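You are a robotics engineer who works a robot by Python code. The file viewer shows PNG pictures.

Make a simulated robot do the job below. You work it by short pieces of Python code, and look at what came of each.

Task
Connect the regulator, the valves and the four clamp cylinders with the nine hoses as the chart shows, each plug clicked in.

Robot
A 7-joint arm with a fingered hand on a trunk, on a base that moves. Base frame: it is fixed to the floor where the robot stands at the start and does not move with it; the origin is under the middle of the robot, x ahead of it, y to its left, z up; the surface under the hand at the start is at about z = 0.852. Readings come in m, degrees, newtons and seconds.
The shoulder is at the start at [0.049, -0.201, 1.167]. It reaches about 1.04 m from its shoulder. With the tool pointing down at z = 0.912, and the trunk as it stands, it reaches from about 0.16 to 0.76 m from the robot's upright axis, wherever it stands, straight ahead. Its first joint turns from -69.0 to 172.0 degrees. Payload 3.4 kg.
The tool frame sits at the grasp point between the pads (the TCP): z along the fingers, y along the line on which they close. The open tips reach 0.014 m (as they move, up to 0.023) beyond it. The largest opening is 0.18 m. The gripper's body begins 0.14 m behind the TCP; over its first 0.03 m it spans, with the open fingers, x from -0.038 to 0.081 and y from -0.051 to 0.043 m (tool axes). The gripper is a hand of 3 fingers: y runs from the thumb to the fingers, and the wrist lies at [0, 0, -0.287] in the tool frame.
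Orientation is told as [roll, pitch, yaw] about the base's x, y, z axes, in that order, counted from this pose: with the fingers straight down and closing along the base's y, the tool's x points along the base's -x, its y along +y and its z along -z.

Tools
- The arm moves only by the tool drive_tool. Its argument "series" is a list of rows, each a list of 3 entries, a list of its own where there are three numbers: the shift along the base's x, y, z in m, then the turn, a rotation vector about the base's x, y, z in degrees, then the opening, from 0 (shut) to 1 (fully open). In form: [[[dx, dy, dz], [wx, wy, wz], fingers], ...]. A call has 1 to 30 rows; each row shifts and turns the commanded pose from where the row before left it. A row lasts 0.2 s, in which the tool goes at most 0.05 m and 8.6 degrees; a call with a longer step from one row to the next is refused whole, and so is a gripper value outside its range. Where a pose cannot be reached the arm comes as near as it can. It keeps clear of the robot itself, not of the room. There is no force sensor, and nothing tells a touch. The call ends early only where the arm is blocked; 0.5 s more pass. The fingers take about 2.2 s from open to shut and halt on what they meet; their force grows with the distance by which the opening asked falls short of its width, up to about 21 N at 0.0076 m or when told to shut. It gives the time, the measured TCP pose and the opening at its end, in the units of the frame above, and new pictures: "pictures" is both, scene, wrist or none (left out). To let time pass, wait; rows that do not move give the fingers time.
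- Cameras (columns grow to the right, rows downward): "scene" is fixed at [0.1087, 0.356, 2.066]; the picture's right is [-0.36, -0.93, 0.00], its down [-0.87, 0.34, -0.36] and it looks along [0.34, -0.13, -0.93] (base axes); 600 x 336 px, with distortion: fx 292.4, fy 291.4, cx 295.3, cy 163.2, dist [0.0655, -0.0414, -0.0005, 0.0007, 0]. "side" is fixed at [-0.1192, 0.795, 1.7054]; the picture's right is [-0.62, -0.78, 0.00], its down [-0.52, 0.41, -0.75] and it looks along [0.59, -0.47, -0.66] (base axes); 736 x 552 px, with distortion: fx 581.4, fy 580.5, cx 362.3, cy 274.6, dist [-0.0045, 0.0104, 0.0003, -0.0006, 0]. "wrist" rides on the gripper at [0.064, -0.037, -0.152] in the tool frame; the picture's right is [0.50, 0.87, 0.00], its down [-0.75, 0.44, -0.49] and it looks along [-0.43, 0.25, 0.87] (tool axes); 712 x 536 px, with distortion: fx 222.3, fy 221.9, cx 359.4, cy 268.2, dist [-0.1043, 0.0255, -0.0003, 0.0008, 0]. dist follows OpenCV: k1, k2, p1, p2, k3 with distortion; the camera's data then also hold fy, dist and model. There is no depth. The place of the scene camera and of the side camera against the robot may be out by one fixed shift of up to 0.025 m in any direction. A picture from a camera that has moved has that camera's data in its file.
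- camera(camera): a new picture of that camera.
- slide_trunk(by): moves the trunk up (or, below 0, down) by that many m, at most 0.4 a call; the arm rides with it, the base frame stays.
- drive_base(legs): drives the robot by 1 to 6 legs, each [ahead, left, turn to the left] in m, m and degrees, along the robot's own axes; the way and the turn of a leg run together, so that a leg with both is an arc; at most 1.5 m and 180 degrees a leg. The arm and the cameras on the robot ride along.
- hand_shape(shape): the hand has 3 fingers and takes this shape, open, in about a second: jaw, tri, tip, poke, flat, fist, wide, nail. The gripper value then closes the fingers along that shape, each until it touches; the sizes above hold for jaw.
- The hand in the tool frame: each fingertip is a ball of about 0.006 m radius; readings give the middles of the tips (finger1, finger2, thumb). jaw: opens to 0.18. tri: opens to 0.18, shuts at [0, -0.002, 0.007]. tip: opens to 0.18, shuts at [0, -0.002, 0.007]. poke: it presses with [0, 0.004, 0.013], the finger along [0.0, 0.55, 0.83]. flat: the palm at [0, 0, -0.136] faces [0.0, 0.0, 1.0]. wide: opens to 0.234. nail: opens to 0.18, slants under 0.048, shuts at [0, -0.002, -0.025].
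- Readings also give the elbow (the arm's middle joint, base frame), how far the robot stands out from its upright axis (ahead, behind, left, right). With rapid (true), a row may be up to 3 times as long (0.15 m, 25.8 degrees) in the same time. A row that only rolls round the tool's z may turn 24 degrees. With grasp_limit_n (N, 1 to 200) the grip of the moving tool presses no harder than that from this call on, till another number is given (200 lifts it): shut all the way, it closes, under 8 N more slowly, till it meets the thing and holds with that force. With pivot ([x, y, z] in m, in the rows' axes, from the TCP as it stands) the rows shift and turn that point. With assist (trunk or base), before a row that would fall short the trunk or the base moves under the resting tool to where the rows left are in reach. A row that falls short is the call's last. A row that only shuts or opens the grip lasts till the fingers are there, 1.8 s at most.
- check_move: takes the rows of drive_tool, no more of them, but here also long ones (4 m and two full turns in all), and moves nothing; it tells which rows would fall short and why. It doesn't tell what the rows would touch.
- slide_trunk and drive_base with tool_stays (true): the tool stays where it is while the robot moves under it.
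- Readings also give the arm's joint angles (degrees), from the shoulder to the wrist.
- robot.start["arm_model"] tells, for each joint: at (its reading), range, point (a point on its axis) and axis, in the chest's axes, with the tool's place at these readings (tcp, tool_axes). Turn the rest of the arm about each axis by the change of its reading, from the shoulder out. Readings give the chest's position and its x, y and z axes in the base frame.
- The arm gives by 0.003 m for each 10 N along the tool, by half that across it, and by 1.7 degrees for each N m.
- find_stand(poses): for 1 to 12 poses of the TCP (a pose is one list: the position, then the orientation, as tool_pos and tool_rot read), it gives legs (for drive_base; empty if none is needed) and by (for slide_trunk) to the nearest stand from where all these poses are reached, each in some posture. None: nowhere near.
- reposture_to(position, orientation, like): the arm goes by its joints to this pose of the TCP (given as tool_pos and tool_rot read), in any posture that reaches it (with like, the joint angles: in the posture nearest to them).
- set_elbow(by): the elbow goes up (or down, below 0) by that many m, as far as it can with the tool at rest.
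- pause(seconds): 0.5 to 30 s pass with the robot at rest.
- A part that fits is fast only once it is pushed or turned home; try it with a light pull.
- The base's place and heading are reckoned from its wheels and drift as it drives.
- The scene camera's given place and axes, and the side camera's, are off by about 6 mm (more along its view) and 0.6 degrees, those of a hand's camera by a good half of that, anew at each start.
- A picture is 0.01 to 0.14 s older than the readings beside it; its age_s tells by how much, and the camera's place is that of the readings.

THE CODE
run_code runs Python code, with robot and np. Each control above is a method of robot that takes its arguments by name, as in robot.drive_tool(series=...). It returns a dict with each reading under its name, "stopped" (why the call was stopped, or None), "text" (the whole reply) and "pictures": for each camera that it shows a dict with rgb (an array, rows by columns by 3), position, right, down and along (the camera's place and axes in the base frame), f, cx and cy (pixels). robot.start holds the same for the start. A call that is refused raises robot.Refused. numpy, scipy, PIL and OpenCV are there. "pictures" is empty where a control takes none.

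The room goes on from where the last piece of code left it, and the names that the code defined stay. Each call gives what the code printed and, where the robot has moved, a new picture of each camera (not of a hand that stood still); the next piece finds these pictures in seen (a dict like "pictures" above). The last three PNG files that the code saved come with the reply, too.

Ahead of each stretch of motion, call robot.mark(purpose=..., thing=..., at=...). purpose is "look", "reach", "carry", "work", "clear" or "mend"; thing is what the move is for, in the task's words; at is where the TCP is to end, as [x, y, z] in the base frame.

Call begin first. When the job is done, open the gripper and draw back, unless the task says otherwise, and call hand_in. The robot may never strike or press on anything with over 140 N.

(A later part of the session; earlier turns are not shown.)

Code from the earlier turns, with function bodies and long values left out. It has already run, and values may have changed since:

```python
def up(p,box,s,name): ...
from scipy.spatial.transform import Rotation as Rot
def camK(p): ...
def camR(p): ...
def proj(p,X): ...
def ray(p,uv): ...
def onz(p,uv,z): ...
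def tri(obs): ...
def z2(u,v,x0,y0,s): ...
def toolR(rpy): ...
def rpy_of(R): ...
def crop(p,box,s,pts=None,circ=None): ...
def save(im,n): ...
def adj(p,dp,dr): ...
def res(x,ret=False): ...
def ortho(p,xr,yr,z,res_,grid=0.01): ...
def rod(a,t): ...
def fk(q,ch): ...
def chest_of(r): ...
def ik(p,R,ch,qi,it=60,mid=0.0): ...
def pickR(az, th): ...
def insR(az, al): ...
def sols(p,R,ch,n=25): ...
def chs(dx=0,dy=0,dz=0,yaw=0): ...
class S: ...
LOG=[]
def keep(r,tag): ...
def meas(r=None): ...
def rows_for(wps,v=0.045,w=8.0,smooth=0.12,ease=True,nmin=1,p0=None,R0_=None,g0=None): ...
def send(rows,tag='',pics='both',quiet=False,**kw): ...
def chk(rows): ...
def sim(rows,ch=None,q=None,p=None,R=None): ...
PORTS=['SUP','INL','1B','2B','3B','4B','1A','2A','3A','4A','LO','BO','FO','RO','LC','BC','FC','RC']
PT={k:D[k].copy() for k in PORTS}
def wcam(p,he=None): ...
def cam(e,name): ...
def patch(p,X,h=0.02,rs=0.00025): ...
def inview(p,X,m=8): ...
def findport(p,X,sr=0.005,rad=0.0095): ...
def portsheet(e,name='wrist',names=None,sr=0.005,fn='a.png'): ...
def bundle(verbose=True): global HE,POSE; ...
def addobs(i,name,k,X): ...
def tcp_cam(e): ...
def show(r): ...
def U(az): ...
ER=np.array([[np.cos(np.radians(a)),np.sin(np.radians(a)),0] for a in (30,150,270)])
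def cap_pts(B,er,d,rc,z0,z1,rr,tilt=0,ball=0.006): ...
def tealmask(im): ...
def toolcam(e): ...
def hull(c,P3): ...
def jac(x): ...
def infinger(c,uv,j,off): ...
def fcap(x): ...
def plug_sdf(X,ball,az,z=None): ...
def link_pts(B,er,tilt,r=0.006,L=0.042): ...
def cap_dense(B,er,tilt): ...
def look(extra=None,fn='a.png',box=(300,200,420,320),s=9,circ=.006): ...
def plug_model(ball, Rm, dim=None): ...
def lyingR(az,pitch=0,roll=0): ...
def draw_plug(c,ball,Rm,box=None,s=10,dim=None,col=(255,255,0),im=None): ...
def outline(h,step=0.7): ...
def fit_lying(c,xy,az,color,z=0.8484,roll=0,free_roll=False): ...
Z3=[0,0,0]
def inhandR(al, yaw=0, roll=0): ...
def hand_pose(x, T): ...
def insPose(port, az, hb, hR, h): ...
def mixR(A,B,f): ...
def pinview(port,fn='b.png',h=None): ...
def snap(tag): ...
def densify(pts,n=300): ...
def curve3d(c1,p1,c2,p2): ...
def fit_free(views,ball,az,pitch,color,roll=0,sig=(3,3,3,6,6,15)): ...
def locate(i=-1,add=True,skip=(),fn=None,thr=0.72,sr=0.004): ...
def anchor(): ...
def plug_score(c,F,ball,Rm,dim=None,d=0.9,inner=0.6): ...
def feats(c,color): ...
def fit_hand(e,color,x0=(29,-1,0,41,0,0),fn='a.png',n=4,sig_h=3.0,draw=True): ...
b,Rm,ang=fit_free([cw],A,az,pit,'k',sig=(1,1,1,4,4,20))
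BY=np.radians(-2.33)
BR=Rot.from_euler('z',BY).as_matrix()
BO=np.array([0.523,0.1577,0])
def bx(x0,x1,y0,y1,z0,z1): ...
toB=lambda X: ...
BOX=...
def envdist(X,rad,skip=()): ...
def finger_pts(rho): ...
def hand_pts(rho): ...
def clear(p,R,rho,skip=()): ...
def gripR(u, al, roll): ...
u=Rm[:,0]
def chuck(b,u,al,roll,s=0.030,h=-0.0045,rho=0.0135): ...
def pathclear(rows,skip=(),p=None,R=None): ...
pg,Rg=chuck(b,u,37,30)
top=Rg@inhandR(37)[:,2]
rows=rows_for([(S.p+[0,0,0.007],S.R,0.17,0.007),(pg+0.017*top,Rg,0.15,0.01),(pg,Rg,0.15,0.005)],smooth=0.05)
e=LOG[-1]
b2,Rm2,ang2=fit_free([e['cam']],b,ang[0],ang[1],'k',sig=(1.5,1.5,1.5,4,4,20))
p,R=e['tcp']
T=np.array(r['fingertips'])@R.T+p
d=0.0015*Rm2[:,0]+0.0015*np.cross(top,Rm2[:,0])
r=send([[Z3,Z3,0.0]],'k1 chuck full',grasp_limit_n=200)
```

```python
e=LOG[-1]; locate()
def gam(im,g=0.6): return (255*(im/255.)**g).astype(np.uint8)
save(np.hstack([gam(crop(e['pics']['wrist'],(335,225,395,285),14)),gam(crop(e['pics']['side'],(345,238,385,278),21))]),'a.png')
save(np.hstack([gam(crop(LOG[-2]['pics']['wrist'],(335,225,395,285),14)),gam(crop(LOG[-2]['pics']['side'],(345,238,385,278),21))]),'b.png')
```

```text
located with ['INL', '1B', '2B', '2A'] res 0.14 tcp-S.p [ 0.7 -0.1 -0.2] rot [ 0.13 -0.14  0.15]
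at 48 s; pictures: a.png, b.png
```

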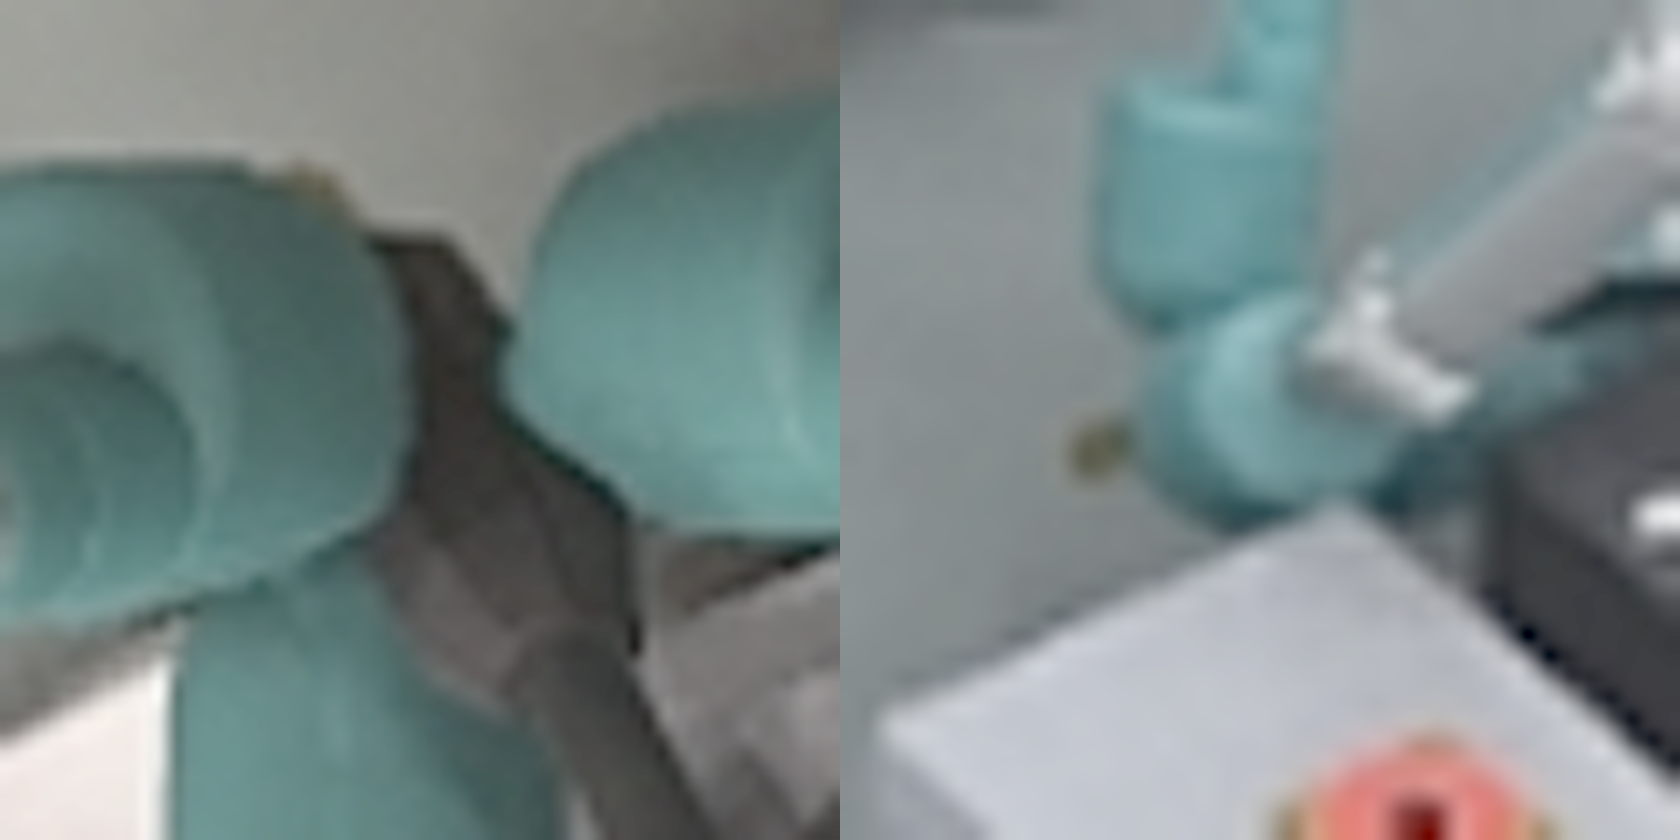

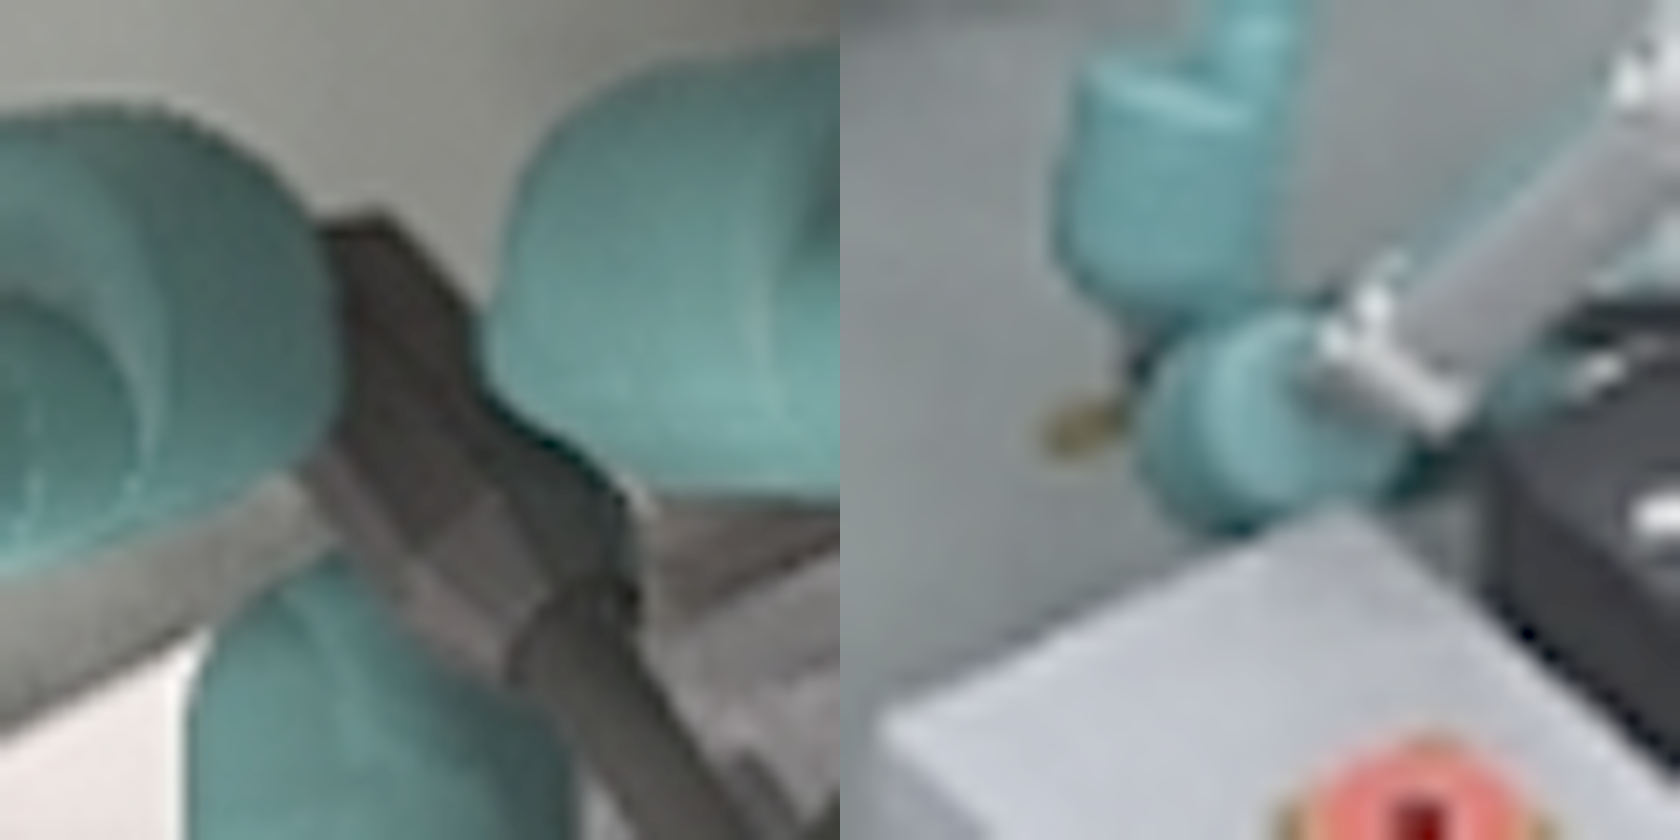

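```python
def manual_hand(e,pw,ps,rw,far=False):
    cw=e['cam']; p,R=e['tcp']
    A,ra=tri([(cw,pw),(cam(e,'side'),ps)]); dw=ray(cw,pw)[0]; A=cw['position']+dw*((A-cw['position'])@dw)
    d=ray(cw,rw)[0]; o=cw['position']-A; bq=o@d; disc=bq*bq-(o@o-0.042**2); B=cw['position']+d*(-bq-np.sqrt(disc))
    u=(A-B)/0.042; hb=R.T@(A-p); hu=R.T@u; t=np.array([0,-1.,0]); t-=hu*(t@hu); t/=np.linalg.norm(t); hR=np.c_[hu,np.cross(t,hu),t]
    T=np.array(e['r']['fingertips']); Q=(T-hb)@hR*1e3
    print('res',ra,'ball',(hb*1e3).round(1),'axis',hu,'alpha',np.degrees(np.arccos(hu[2])).round(1),'tips',Q.round(1).tolist(),'radial',np.linalg.norm(Q[:,1:],axis=1).round(1))
    return hb,hR
hb,hR=manual_hand(LOG[-1],z2(300,212,335,225,14),z2(1100-840,451,345,238,21),z2(570,675,335,225,14))
c=toolcam(LOG[-1]); save(draw_plug(c,hb,hR@Rot.from_euler('x',-5,degrees=True).as_matrix(),(335,225,395,285),14,im=gam(crop(c,(335,225,395,285),14))),'a.png')
```

```text
res [array([0.5, 0.1]), array([-0.2, -0.1])] ball [ 2.3 -6.8 29.4] axis [ 0.05   -0.4329  0.9001] alpha 25.8 tips [[-26.5, -8.7, -5.1], [-26.6, 11.2, 0.4], [-23.7, 1.2, 9.1]] radial [10.1 11.2  9.2]
at 48 s; pictures: a.png
```

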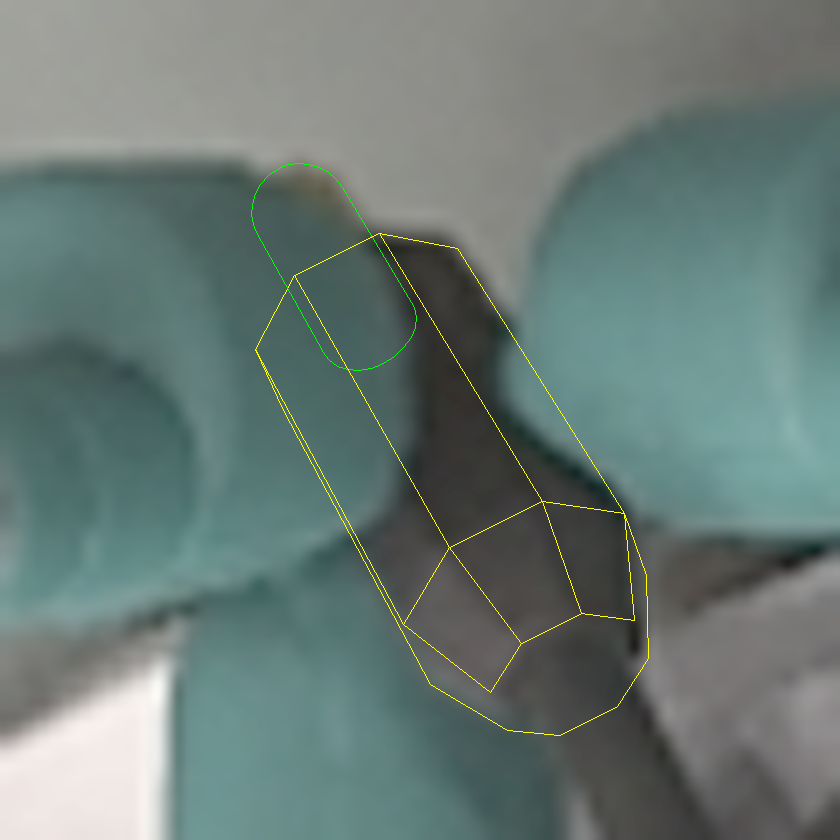

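```python
anchor(); AZ=-42
p1,R1=insPose(PT['1B'],AZ,hb,hR,0.022)
rows=rows_for([(S.p+[-0.004,-0.002,0.045],mixR(S.R,R1,0.25),None,0.02),(p1+[0.015,0.008,0.014],mixR(S.R,R1,0.85),None,0.02),(p1,R1,None,0.015)],w=6.5)
sim(rows); pathclear(rows); chk(rows)
robot.mark(purpose='carry',thing='black hose plug to valve port 1B',at=p1.tolist())
r=send(rows,'1B hover2'); locate()
def pinview(port,fn='b.png'):
    e=LOG[-1]; p,R=e['tcp']; ball=p+R@hb; Rm=R@hR; print('  pin ball - port (mm)',((ball-PT[port])*1e3).round(1),'axis',Rm[:,0].round(3))
    out=[]; bxs=[]
    for c,hw,s_ in ((e['cam'],36,10),(cam(e,'side'),24,15)):
        m=proj(c,(ball+PT[port])/2+[0,0,0.012])[0].astype(int); bx_=(m[0]-hw,m[1]-hw,m[0]+hw,m[1]+hw); bxs.append((int(bx_[0]),int(bx_[1]),s_))
        t=draw_plug(c,ball,Rm,bx_,s_,im=gam(crop(c,bx_,s_,[PT[port]],0.003),.75)); out.append(np.vstack([gam(crop(c,bx_,s_),.75),t]))
    save(np.hstack(out),fn); S.bx=bxs
pinview('1B')
```

```text
sim n 13 q [ 105.    7. -106.   53.  -48.   83.   84.] worst 0.0001 margin 29 elbow [ 0.43 -0.21  1.22]
  least clearance 10.0 mm ('valve1', 11) row 0 of 13
every row is in reach
fingertips at the last pose, as now bent (base frame): [[0.59, 0.144, 0.952], [0.572, 0.142, 0.961], [0.579, 0.156, 0.96]]
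t 55.1 stop None pos [0.5862 0.151  0.9614] err [ 0.7 -0.6 -0.3] rot [0.1 0.1 0.2] w 0.0000 | by camera err [-0.2 -0.2  1.7] rot [ 0.12 -0.13 -0.01]
  q [106.0, 6.7, -107.2, 54.4, -46.4, 81.9, 84.4] tips [[2.0, -12.2, 4.3], [15.6, 2.7, 0.7], [-0.2, 5.1, 4.8]] trunk [-0.275, 0.267]
  located with ['1B', '2B', '1A', '2A', 'BO', 'BC', 'FC'] res 0.28 tcp-S.p [ 0.2 -1.   0.8] rot [ 0.14 -0.08 -0.1 ]
  pin ball - port (mm) [ 0.2 -0.9 22.8] axis [ 0.001  0.003 -1.   ]
at 56 s; pictures: scene, wrist, side, b.png
```

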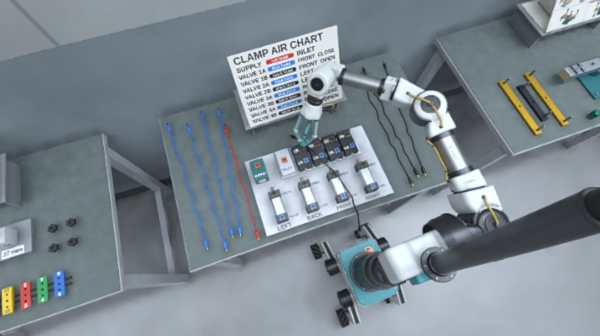

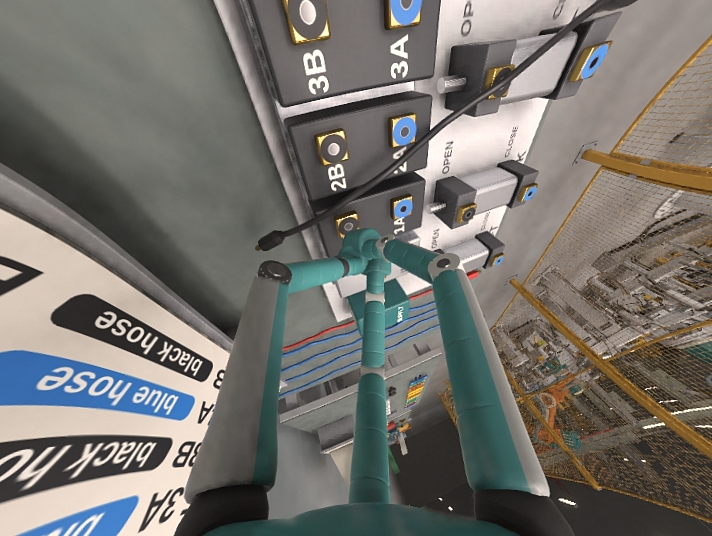

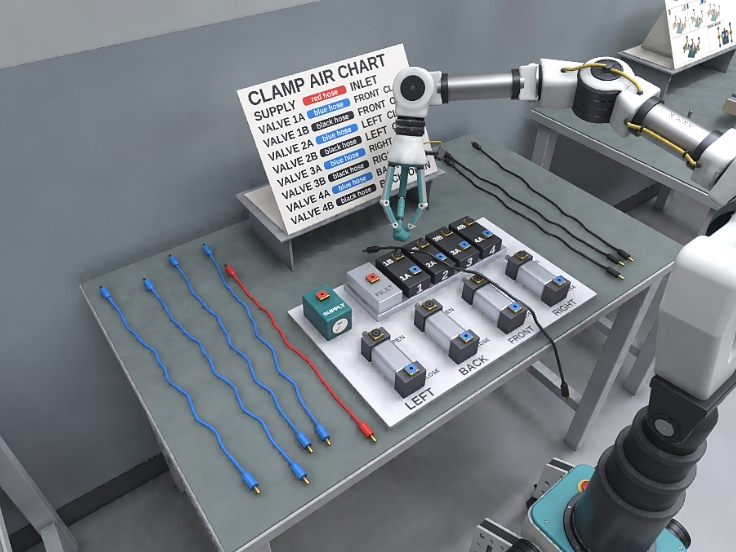

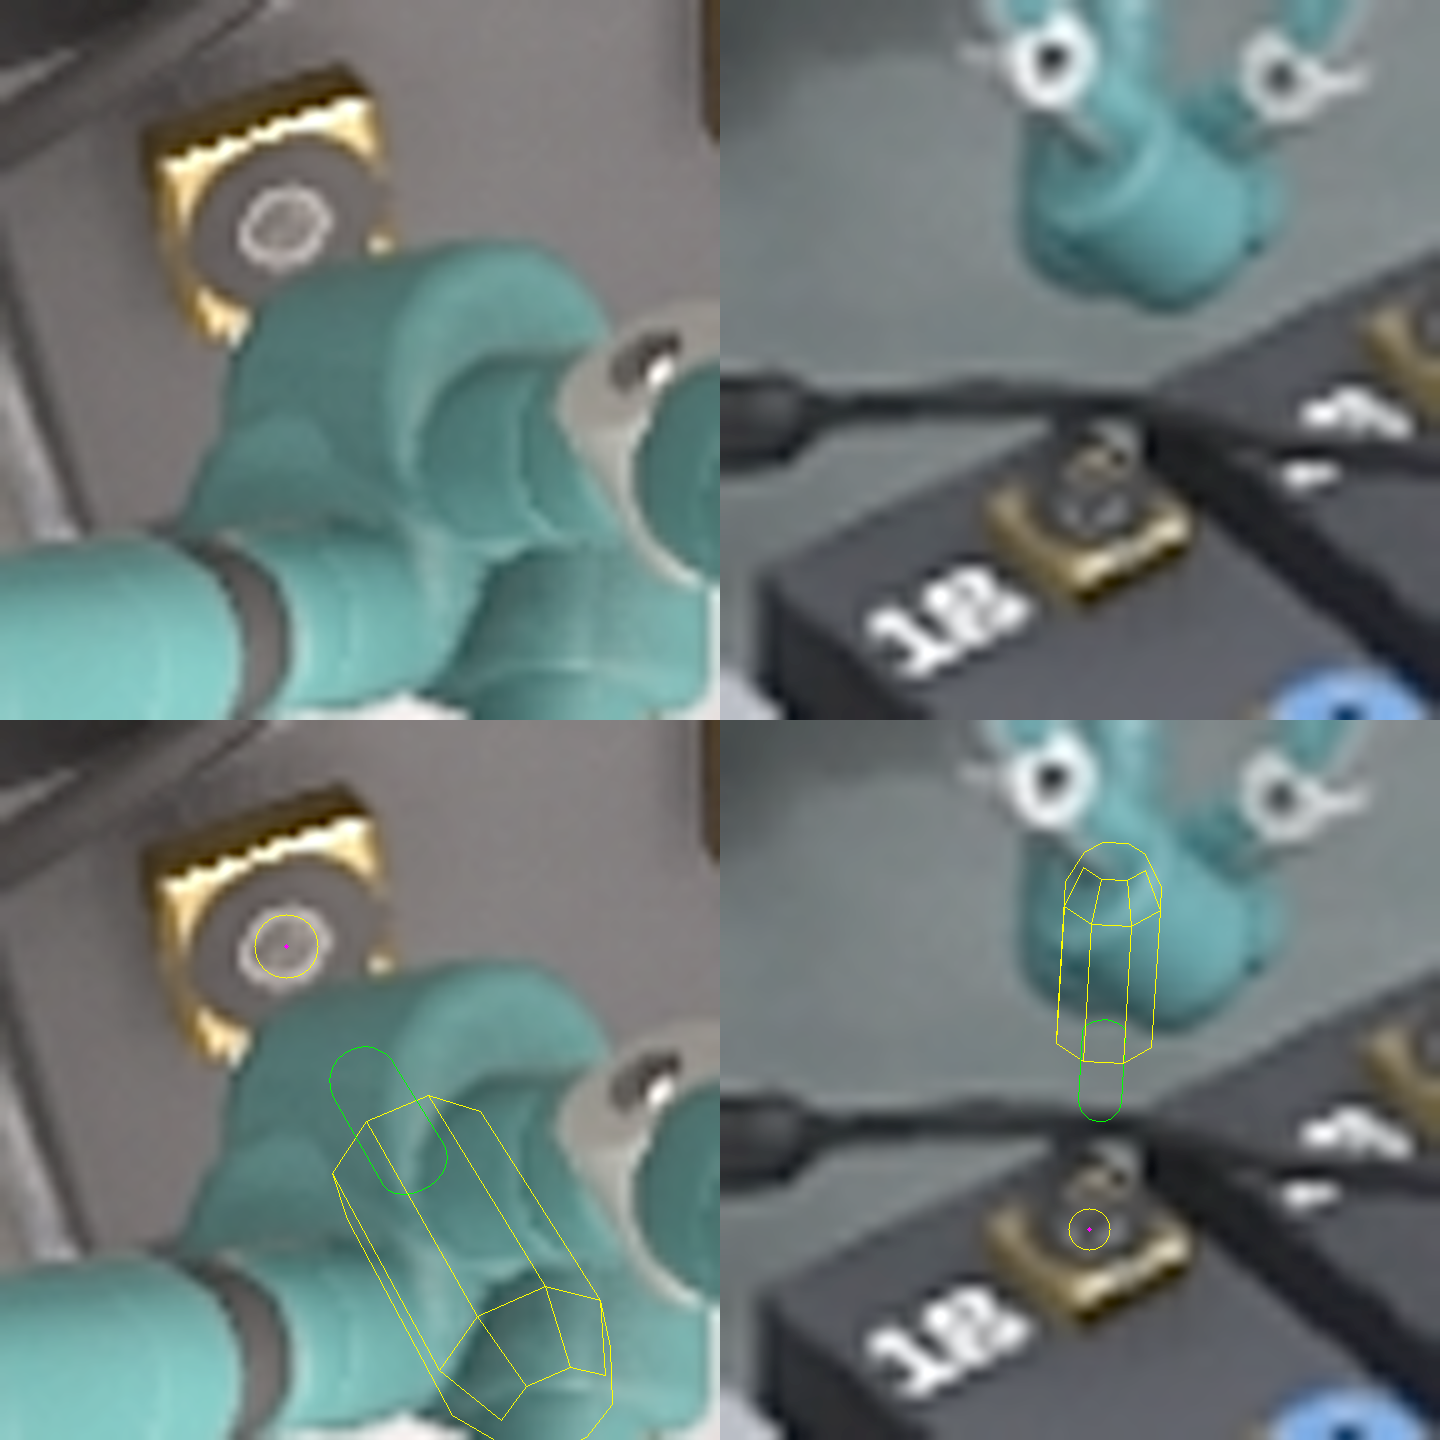

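```python
e=snap('dropped2'); locate(add=False)
save(np.hstack([gam(crop(e['pics']['wrist'],(245,212,305,272),14)),gam(crop(e['pics']['side'],(355,228,395,268),21))]),'a.png')
save(crop(e['pics']['side'],(350,220,600,420),5),'b.png')
```

```text
located with ['1B', '2B', '1A', '2A', 'BO', 'BC', 'FC'] res 0.23 tcp-S.p [ 0.4 -0.6  0.6] rot [ 0.05 -0.06  0.03]
at 58 s; pictures: a.png, b.png
```

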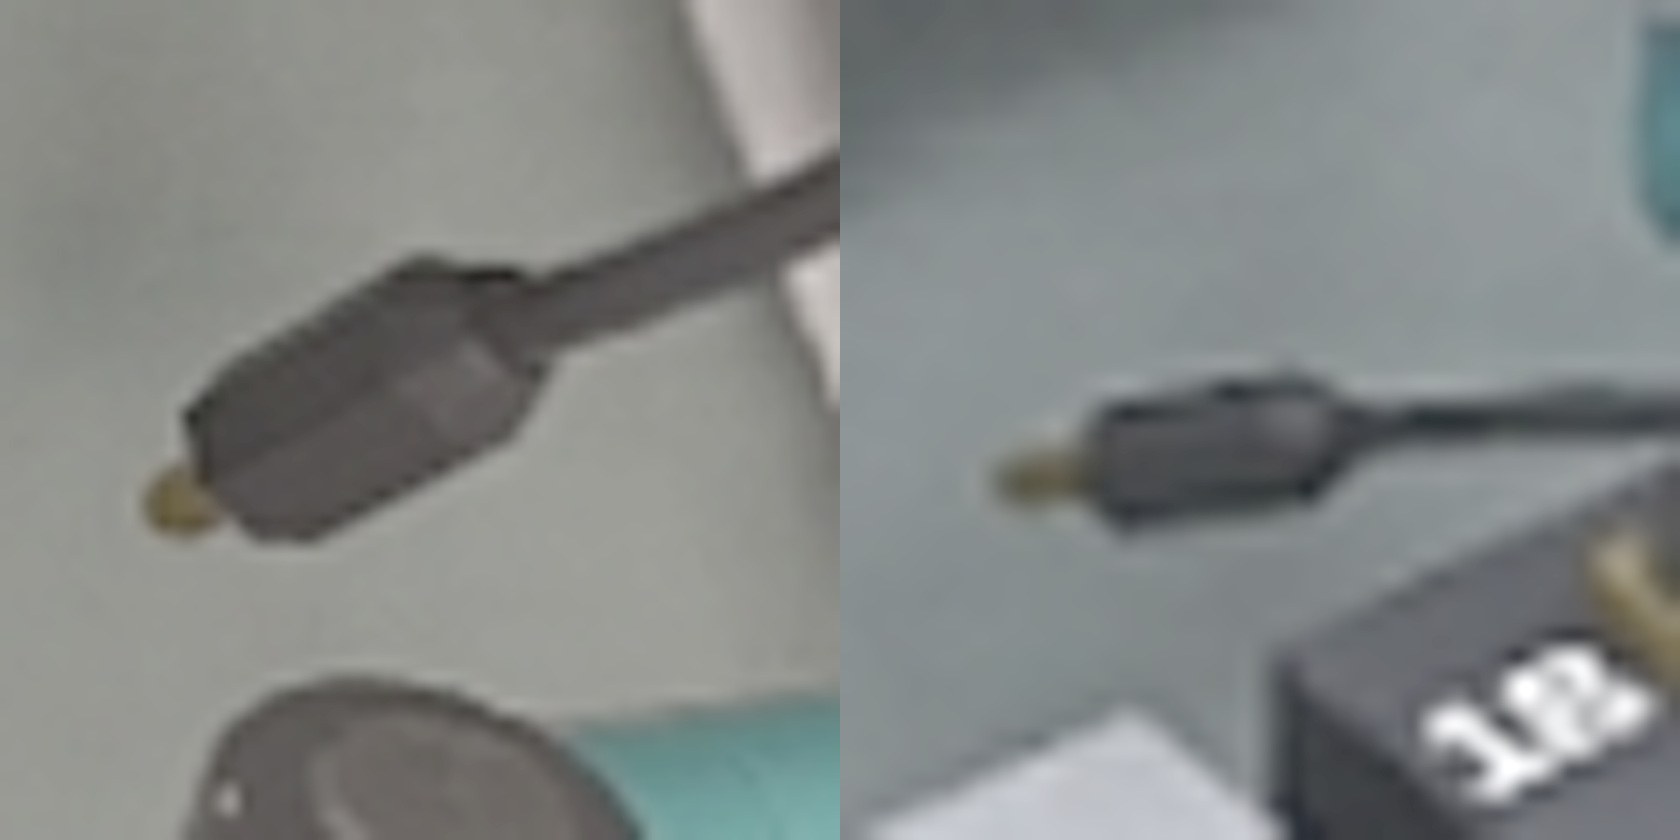

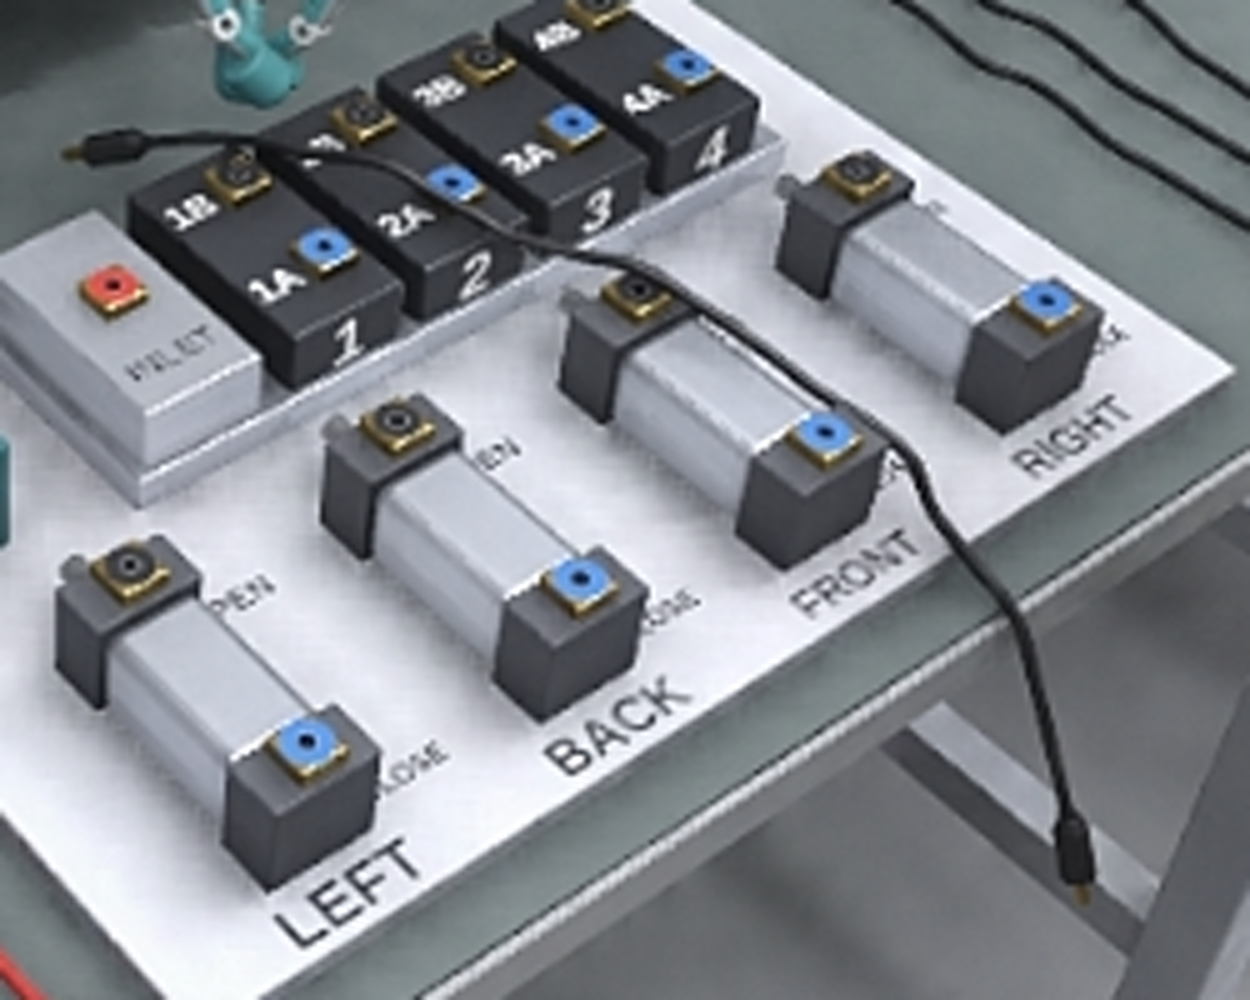

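```python
def tri_plug(e,pw,ps,rw,rs,color,fn='a.png'):
    cw=e.get('cam') or cam(e,'wrist'); cs=cam(e,'side')
    A,ra=tri([(cw,pw),(cs,ps)]); B,rb=tri([(cw,rw),(cs,rs)]); d=A-B
    az=np.degrees(np.arctan2(d[1],d[0])); pit=np.degrees(np.arcsin(-d[2]/np.linalg.norm(d))); print(A,ra,rb,'len',np.linalg.norm(d).round(4),round(az,1),round(pit,1))
    b,Rm,ang=fit_free([cw],A,az,pit,color,sig=(.7,.7,.7,3,3,25)); print(b,ang)
    save(np.hstack([draw_plug(cw,b,Rm,s=9),draw_plug(cs,b,Rm,s=9)]),fn); return b,Rm,ang
b,Rm,ang=tri_plug(e,z2(180,503,245,212,14),z2(1025-840,483,355,228,21),z2(512,325,245,212,14),z2(1352-840,432,355,228,21),'k')
u=Rm[:,0]
for al in (20,25,30,35,40):
    print(al,[(roll,round(float(clear(*chuck(b,u,al,roll),0.019)[0])*1e3,1)) for roll in (-15,0,15,25,35,45,60)])
```

```text
[0.675  0.1717 0.8681] [array([ 0.2, -0.2]), array([-0.1, -0.1])] [array([ 0.3, -0.5]), array([-0.2, -0.1])] len 0.0419 28.2 27.5
[0.6753 0.1719 0.8687] [27.9584 26.4014  4.6182]
20 [(-15, -21.7), (0, -14.1), (15, -7.0), (25, -8.7), (35, -13.8), (45, -19.2), (60, -27.6)]
25 [(-15, -18.6), (0, -12.7), (15, -4.1), (25, -2.7), (35, -8.6), (45, -13.9), (60, -22.3)]
30 [(-15, -15.2), (0, -10.0), (15, -2.2), (25, 3.8), (35, -3.1), (45, -8.1), (60, -17.7)]
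35 [(-15, -13.1), (0, -7.1), (15, 0.6), (25, 6.9), (35, 3.8), (45, -2.0), (60, -10.8)]
40 [(-15, -11.5), (0, -4.3), (15, 3.6), (25, 10.1), (35, 11.1), (45, 4.4), (60, -3.9)]
at 58 s; pictures: a.png
```

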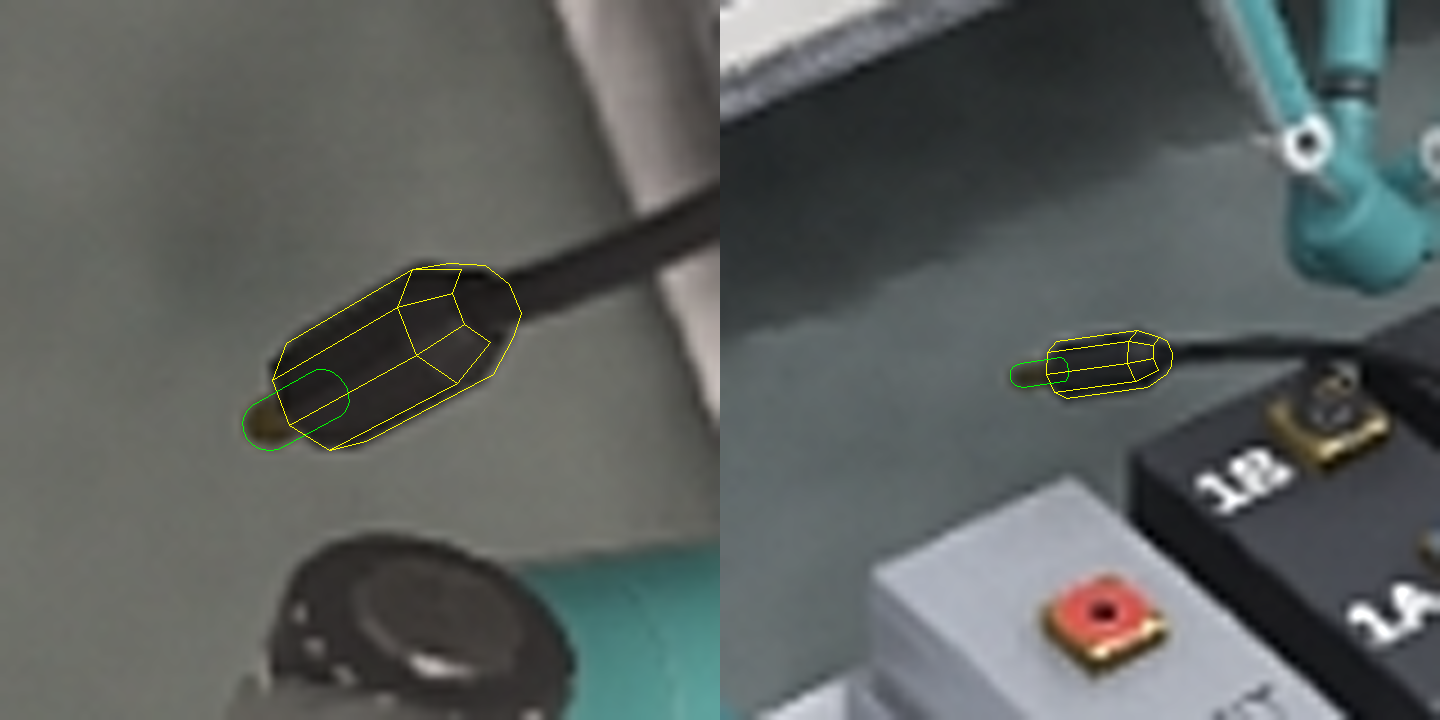

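```python
anchor()
def around(b,Rm,ang,color,fn='b.png'):
    e=LOG[-1]; b2,Rm2,ang2=fit_free([e['cam']],b,ang[0],ang[1],color,roll=ang[2],sig=(1.5,1.5,1.5,4,4,20)); print('  plug',b2,ang2.round(1))
    p,R=e['tcp']; T=np.array(e['r']['fingertips'])@R.T+p; u=Rm2[:,0]; t=-R[:,1]; t=t-u*(t@u); t/=np.linalg.norm(t); A=np.c_[u,np.cross(t,u),t]
    print('  tips in plug axes',(((T-b2)@A)*1e3).round(1).tolist())
    save(np.hstack([draw_plug(e['cam'],b2,Rm2,s=9),draw_plug(cam(e,'side'),b2,Rm2,s=9)]),fn); return b2,Rm2,ang2,A
pg,Rg=chuck(b,u,31,25,s=0.029,h=-0.0055); top=Rg@inhandR(31)[:,2]
rows=[[[0,0,0.004],Z3,0.15]]+rows_for([(pg+0.035*top+[0,0,0.02],mixR(S.R,Rg,.85),0.15,0.03),(pg+0.018*top,Rg,0.15,0.015),(pg,Rg,0.15,0.007)],smooth=0.06,p0=S.p+[0,0,0.004],g0=0.15)
sim(rows); pathclear(rows)
robot.mark(purpose='mend',thing='dropped plug of the first black hose',at=pg.tolist())
r=send(rows,'k1 around2'); locate(); b,Rm,ang,A=around(b,Rm,ang,'k')
```

```text
sim n 15 q [ 106.   18. -110.   86.  -93.   39.   62.] worst 0.0002 margin 30 elbow [ 0.42 -0.29  1.22]
  least clearance 3.6 mm ('valve1', 32) row 14 of 15
t 61.4 stop None pos [0.6504 0.156  0.887 ] err [-1.8 -1.5  0.3] rot [ 0.1 -0.1  0. ] w 0.0264 | by camera err [-0.4 -1.1  3. ] rot [ 0.23 -0.21 -0.04]
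  q [108.5, 17.4, -113.3, 86.7, -91.8, 36.8, 64.1] tips [[17.1, 9.7, 6.8], [-16.7, 10.6, 7.1], [0.0, -20.4, 8.5]] trunk [-0.275, 0.267]
  located with ['1A', '2A'] res 0.1 tcp-S.p [-0.2 -1.1  1.4] rot [ 0.19 -0.24 -0.05]
  plug [0.6751 0.1716 0.8687] [28.4 27.7 16. ]
  tips in plug axes [[-32.2, -17.4, -6.9], [-32.6, 16.4, -7.7], [-16.0, -0.3, 18.6]]
at 61 s; pictures: scene, wrist, side, b.png
```

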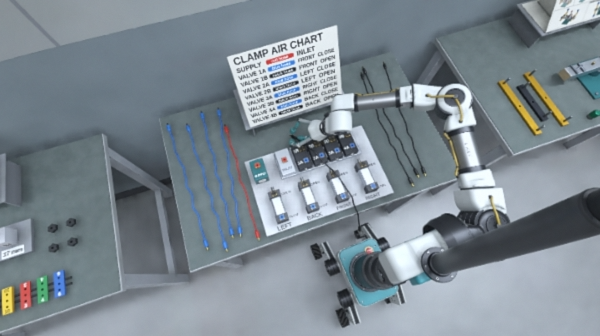

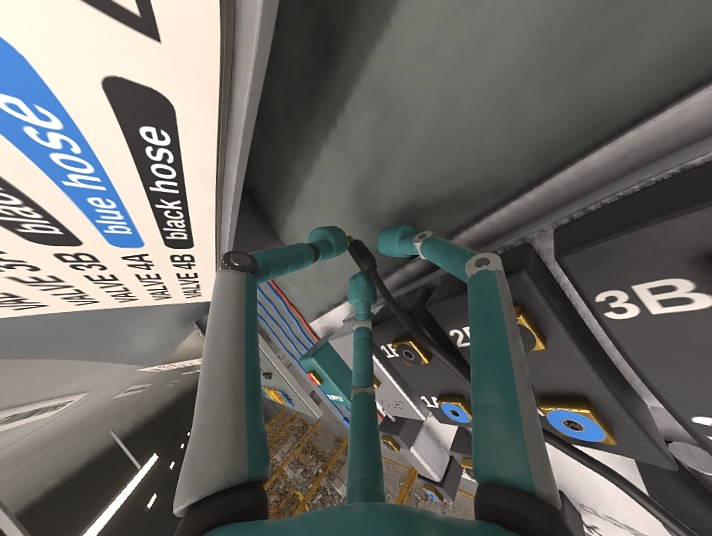

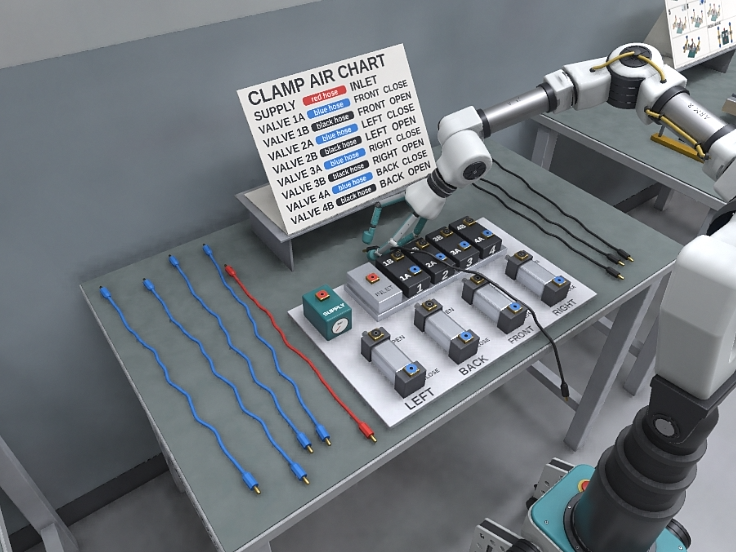

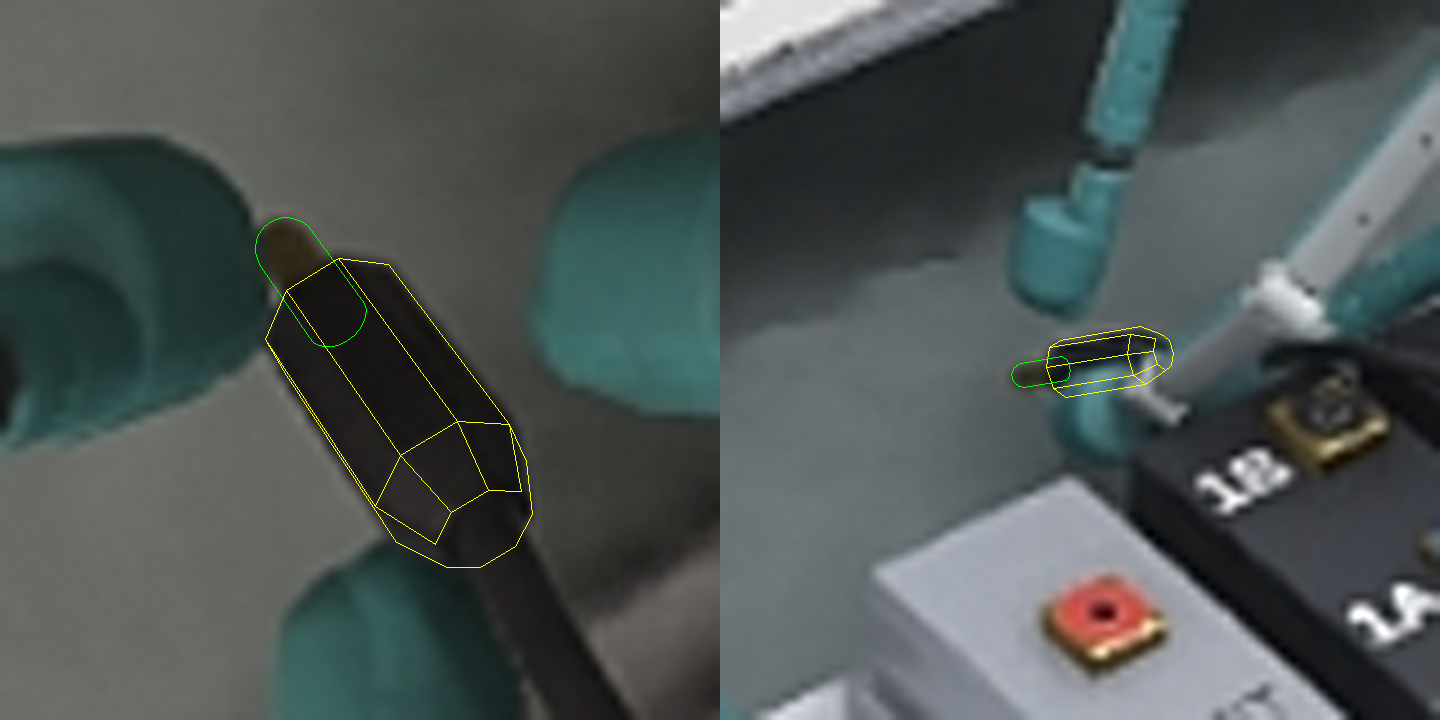

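```python
def strip(idx,fn='a.png',box=(325,215,405,300),s=6):
    T=[gam(crop(LOG[i]['pics']['wrist'],box,s),.7) for i in idx]; save(np.hstack(T),fn)
r=send([[(-0.001*A[:,2]).tolist(),Z3,0.15],[Z3,Z3,0.0]],'k1 grip9',grasp_limit_n=9); i0=len(LOG)-1
anchor(); ax=np.cross([0,0,1.],U(28))
robot.mark(purpose='carry',thing='black hose plug to valve port 1B',at=[0.586,0.151,0.962])
for dp,da in (((-0.004,-0.002,0.04),15),((-0.012,-0.002,0.025),20)):
    r=send(rows_for([(S.p+dp,Rot.from_rotvec(np.radians(da)*ax).as_matrix()@S.R,None,0.012)],w=6),'k1 tip')
    if r['gripper_width']<0.006: break
strip(range(i0,len(LOG)))
```

```text
t 62.8 stop None pos [0.6503 0.1575 0.8865] err [-1.3 -0.2  0.6] rot [ 0.1 -0.1 -0.1] w 0.0105 | by camera err [-0.9 -0.8  0.2] rot [ 0.26  0.01 -0.18]
  q [108.4, 17.2, -113.4, 86.7, -91.9, 36.8, 64.3] tips [[11.1, 6.2, 7.3], [-10.8, 6.0, 7.1], [0.1, -7.6, 6.3]] trunk [-0.275, 0.267]
t 64.3 stop None pos [0.6467 0.1551 0.9267] err [ 0.2 -0.1  0.4] rot [ 0.3 -0.1  0.1] w 0.0001 | by camera err [ 0.8 -0.7 -0.7] rot [ 0.25 -0.09  0.03]
  q [109.3, 12.8, -109.0, 73.6, -70.6, 55.4, 47.5] tips [[5.3, 3.6, 7.0], [-4.4, 3.8, 7.1], [0.4, -2.9, 7.4]] trunk [-0.275, 0.267]
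at 65 s; pictures: scene, wrist, side, a.png
```

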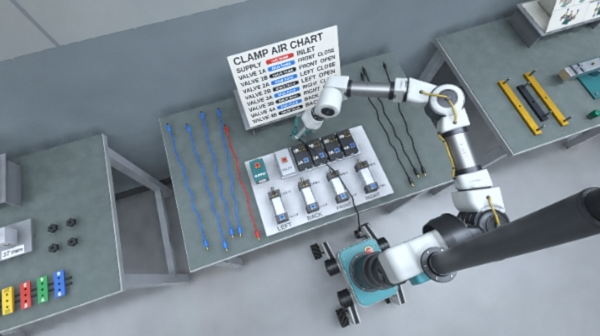

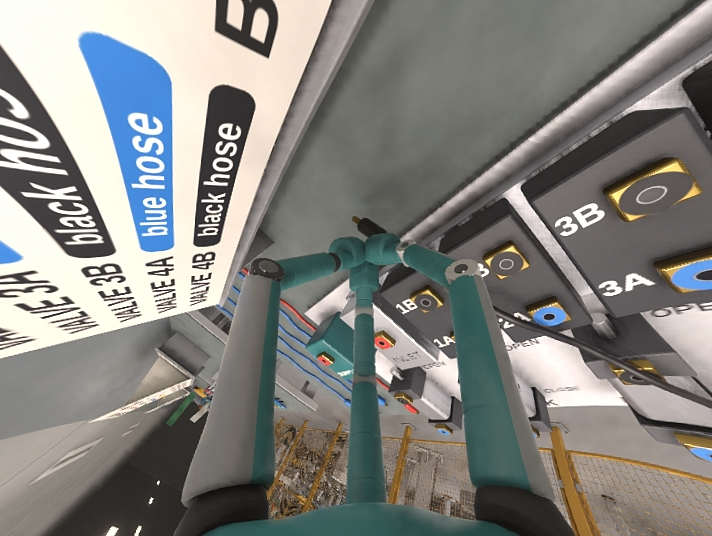

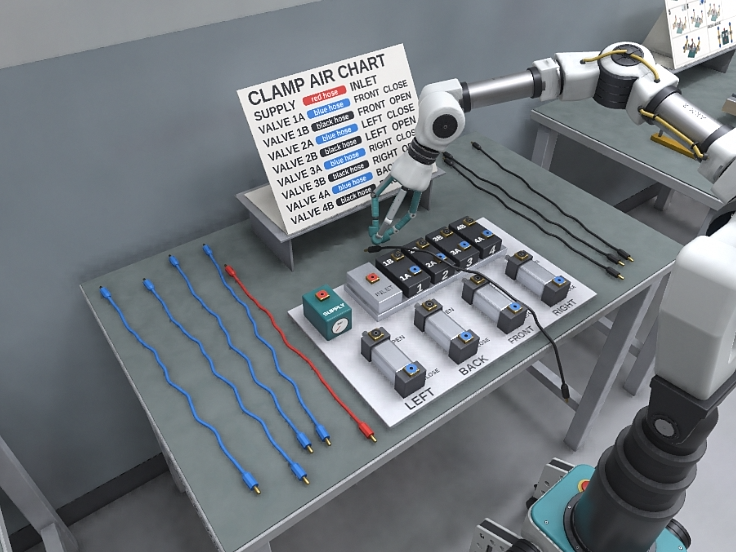

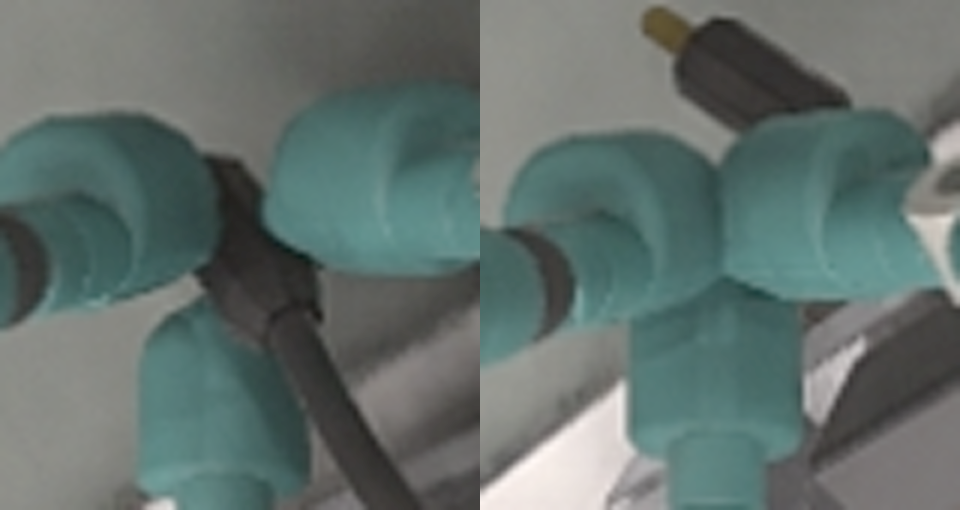

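```python
for i,e in enumerate(LOG): print(i,e['tag'],e['r']['t'],e['r']['gripper_width'])
ig=len(LOG)-2; locate(ig,add=False)
e=LOG[ig]
save(np.hstack([gam(crop(e['pics']['wrist'],(335,225,395,285),14)),gam(crop(e['pics']['side'],(355,232,395,272),21))]),'a.png')
e=LOG[ig-1]
save(np.hstack([gam(crop(e['pics']['wrist'],(335,225,395,285),14)),gam(crop(e['pics']['side'],(355,232,395,272),21))]),'b.png')
e=LOG[-1]
save(np.hstack([gam(crop(e['pics']['wrist'],(335,205,395,265),14)),gam(crop(e['pics']['side'],(355,222,395,262),21))]),'c.png')
```

```text
0 start 0.0 0.18
1 k1f way 3.0 0.0723
2 k1f pre 5.2 0.027
3 k1f low 6.8 0.0277
4 k1f down 7.8 0.0283
5 k1f settle 9.1 0.0296
6 k1f ease 10.6 0.0239
7 k1f shut 12.5 0.0136
8 k1f reopen 14.1 0.0252
9 k1f pinch 16.9 0.0177
10 k1f lift 18.4 0.0177
11 1B hover 22.6 0.0128
12 dropped 22.6 0.0128
13 k1 re pre 30.0 0.0233
14 k1 re pinch 33.4 0.0178
15 k1 drawn 35.8 0.0173
16 k1 squeeze 39.3 0.0171
17 k1 overhang 42.3 0.0312
18 k1 around 44.8 0.0272
19 k1 chuck 6N 46.3 0.013
20 k1 chuck full 48.0 0.0134
21 1B hover2 55.1 0.0
22 dropped2 55.1 0.0
23 k1 around2 61.4 0.0264
24 k1 grip9 62.8 0.0105
25 k1 tip 64.3 0.0001
  located: too few ports
at 65 s; pictures: a.png, b.png, c.png
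```

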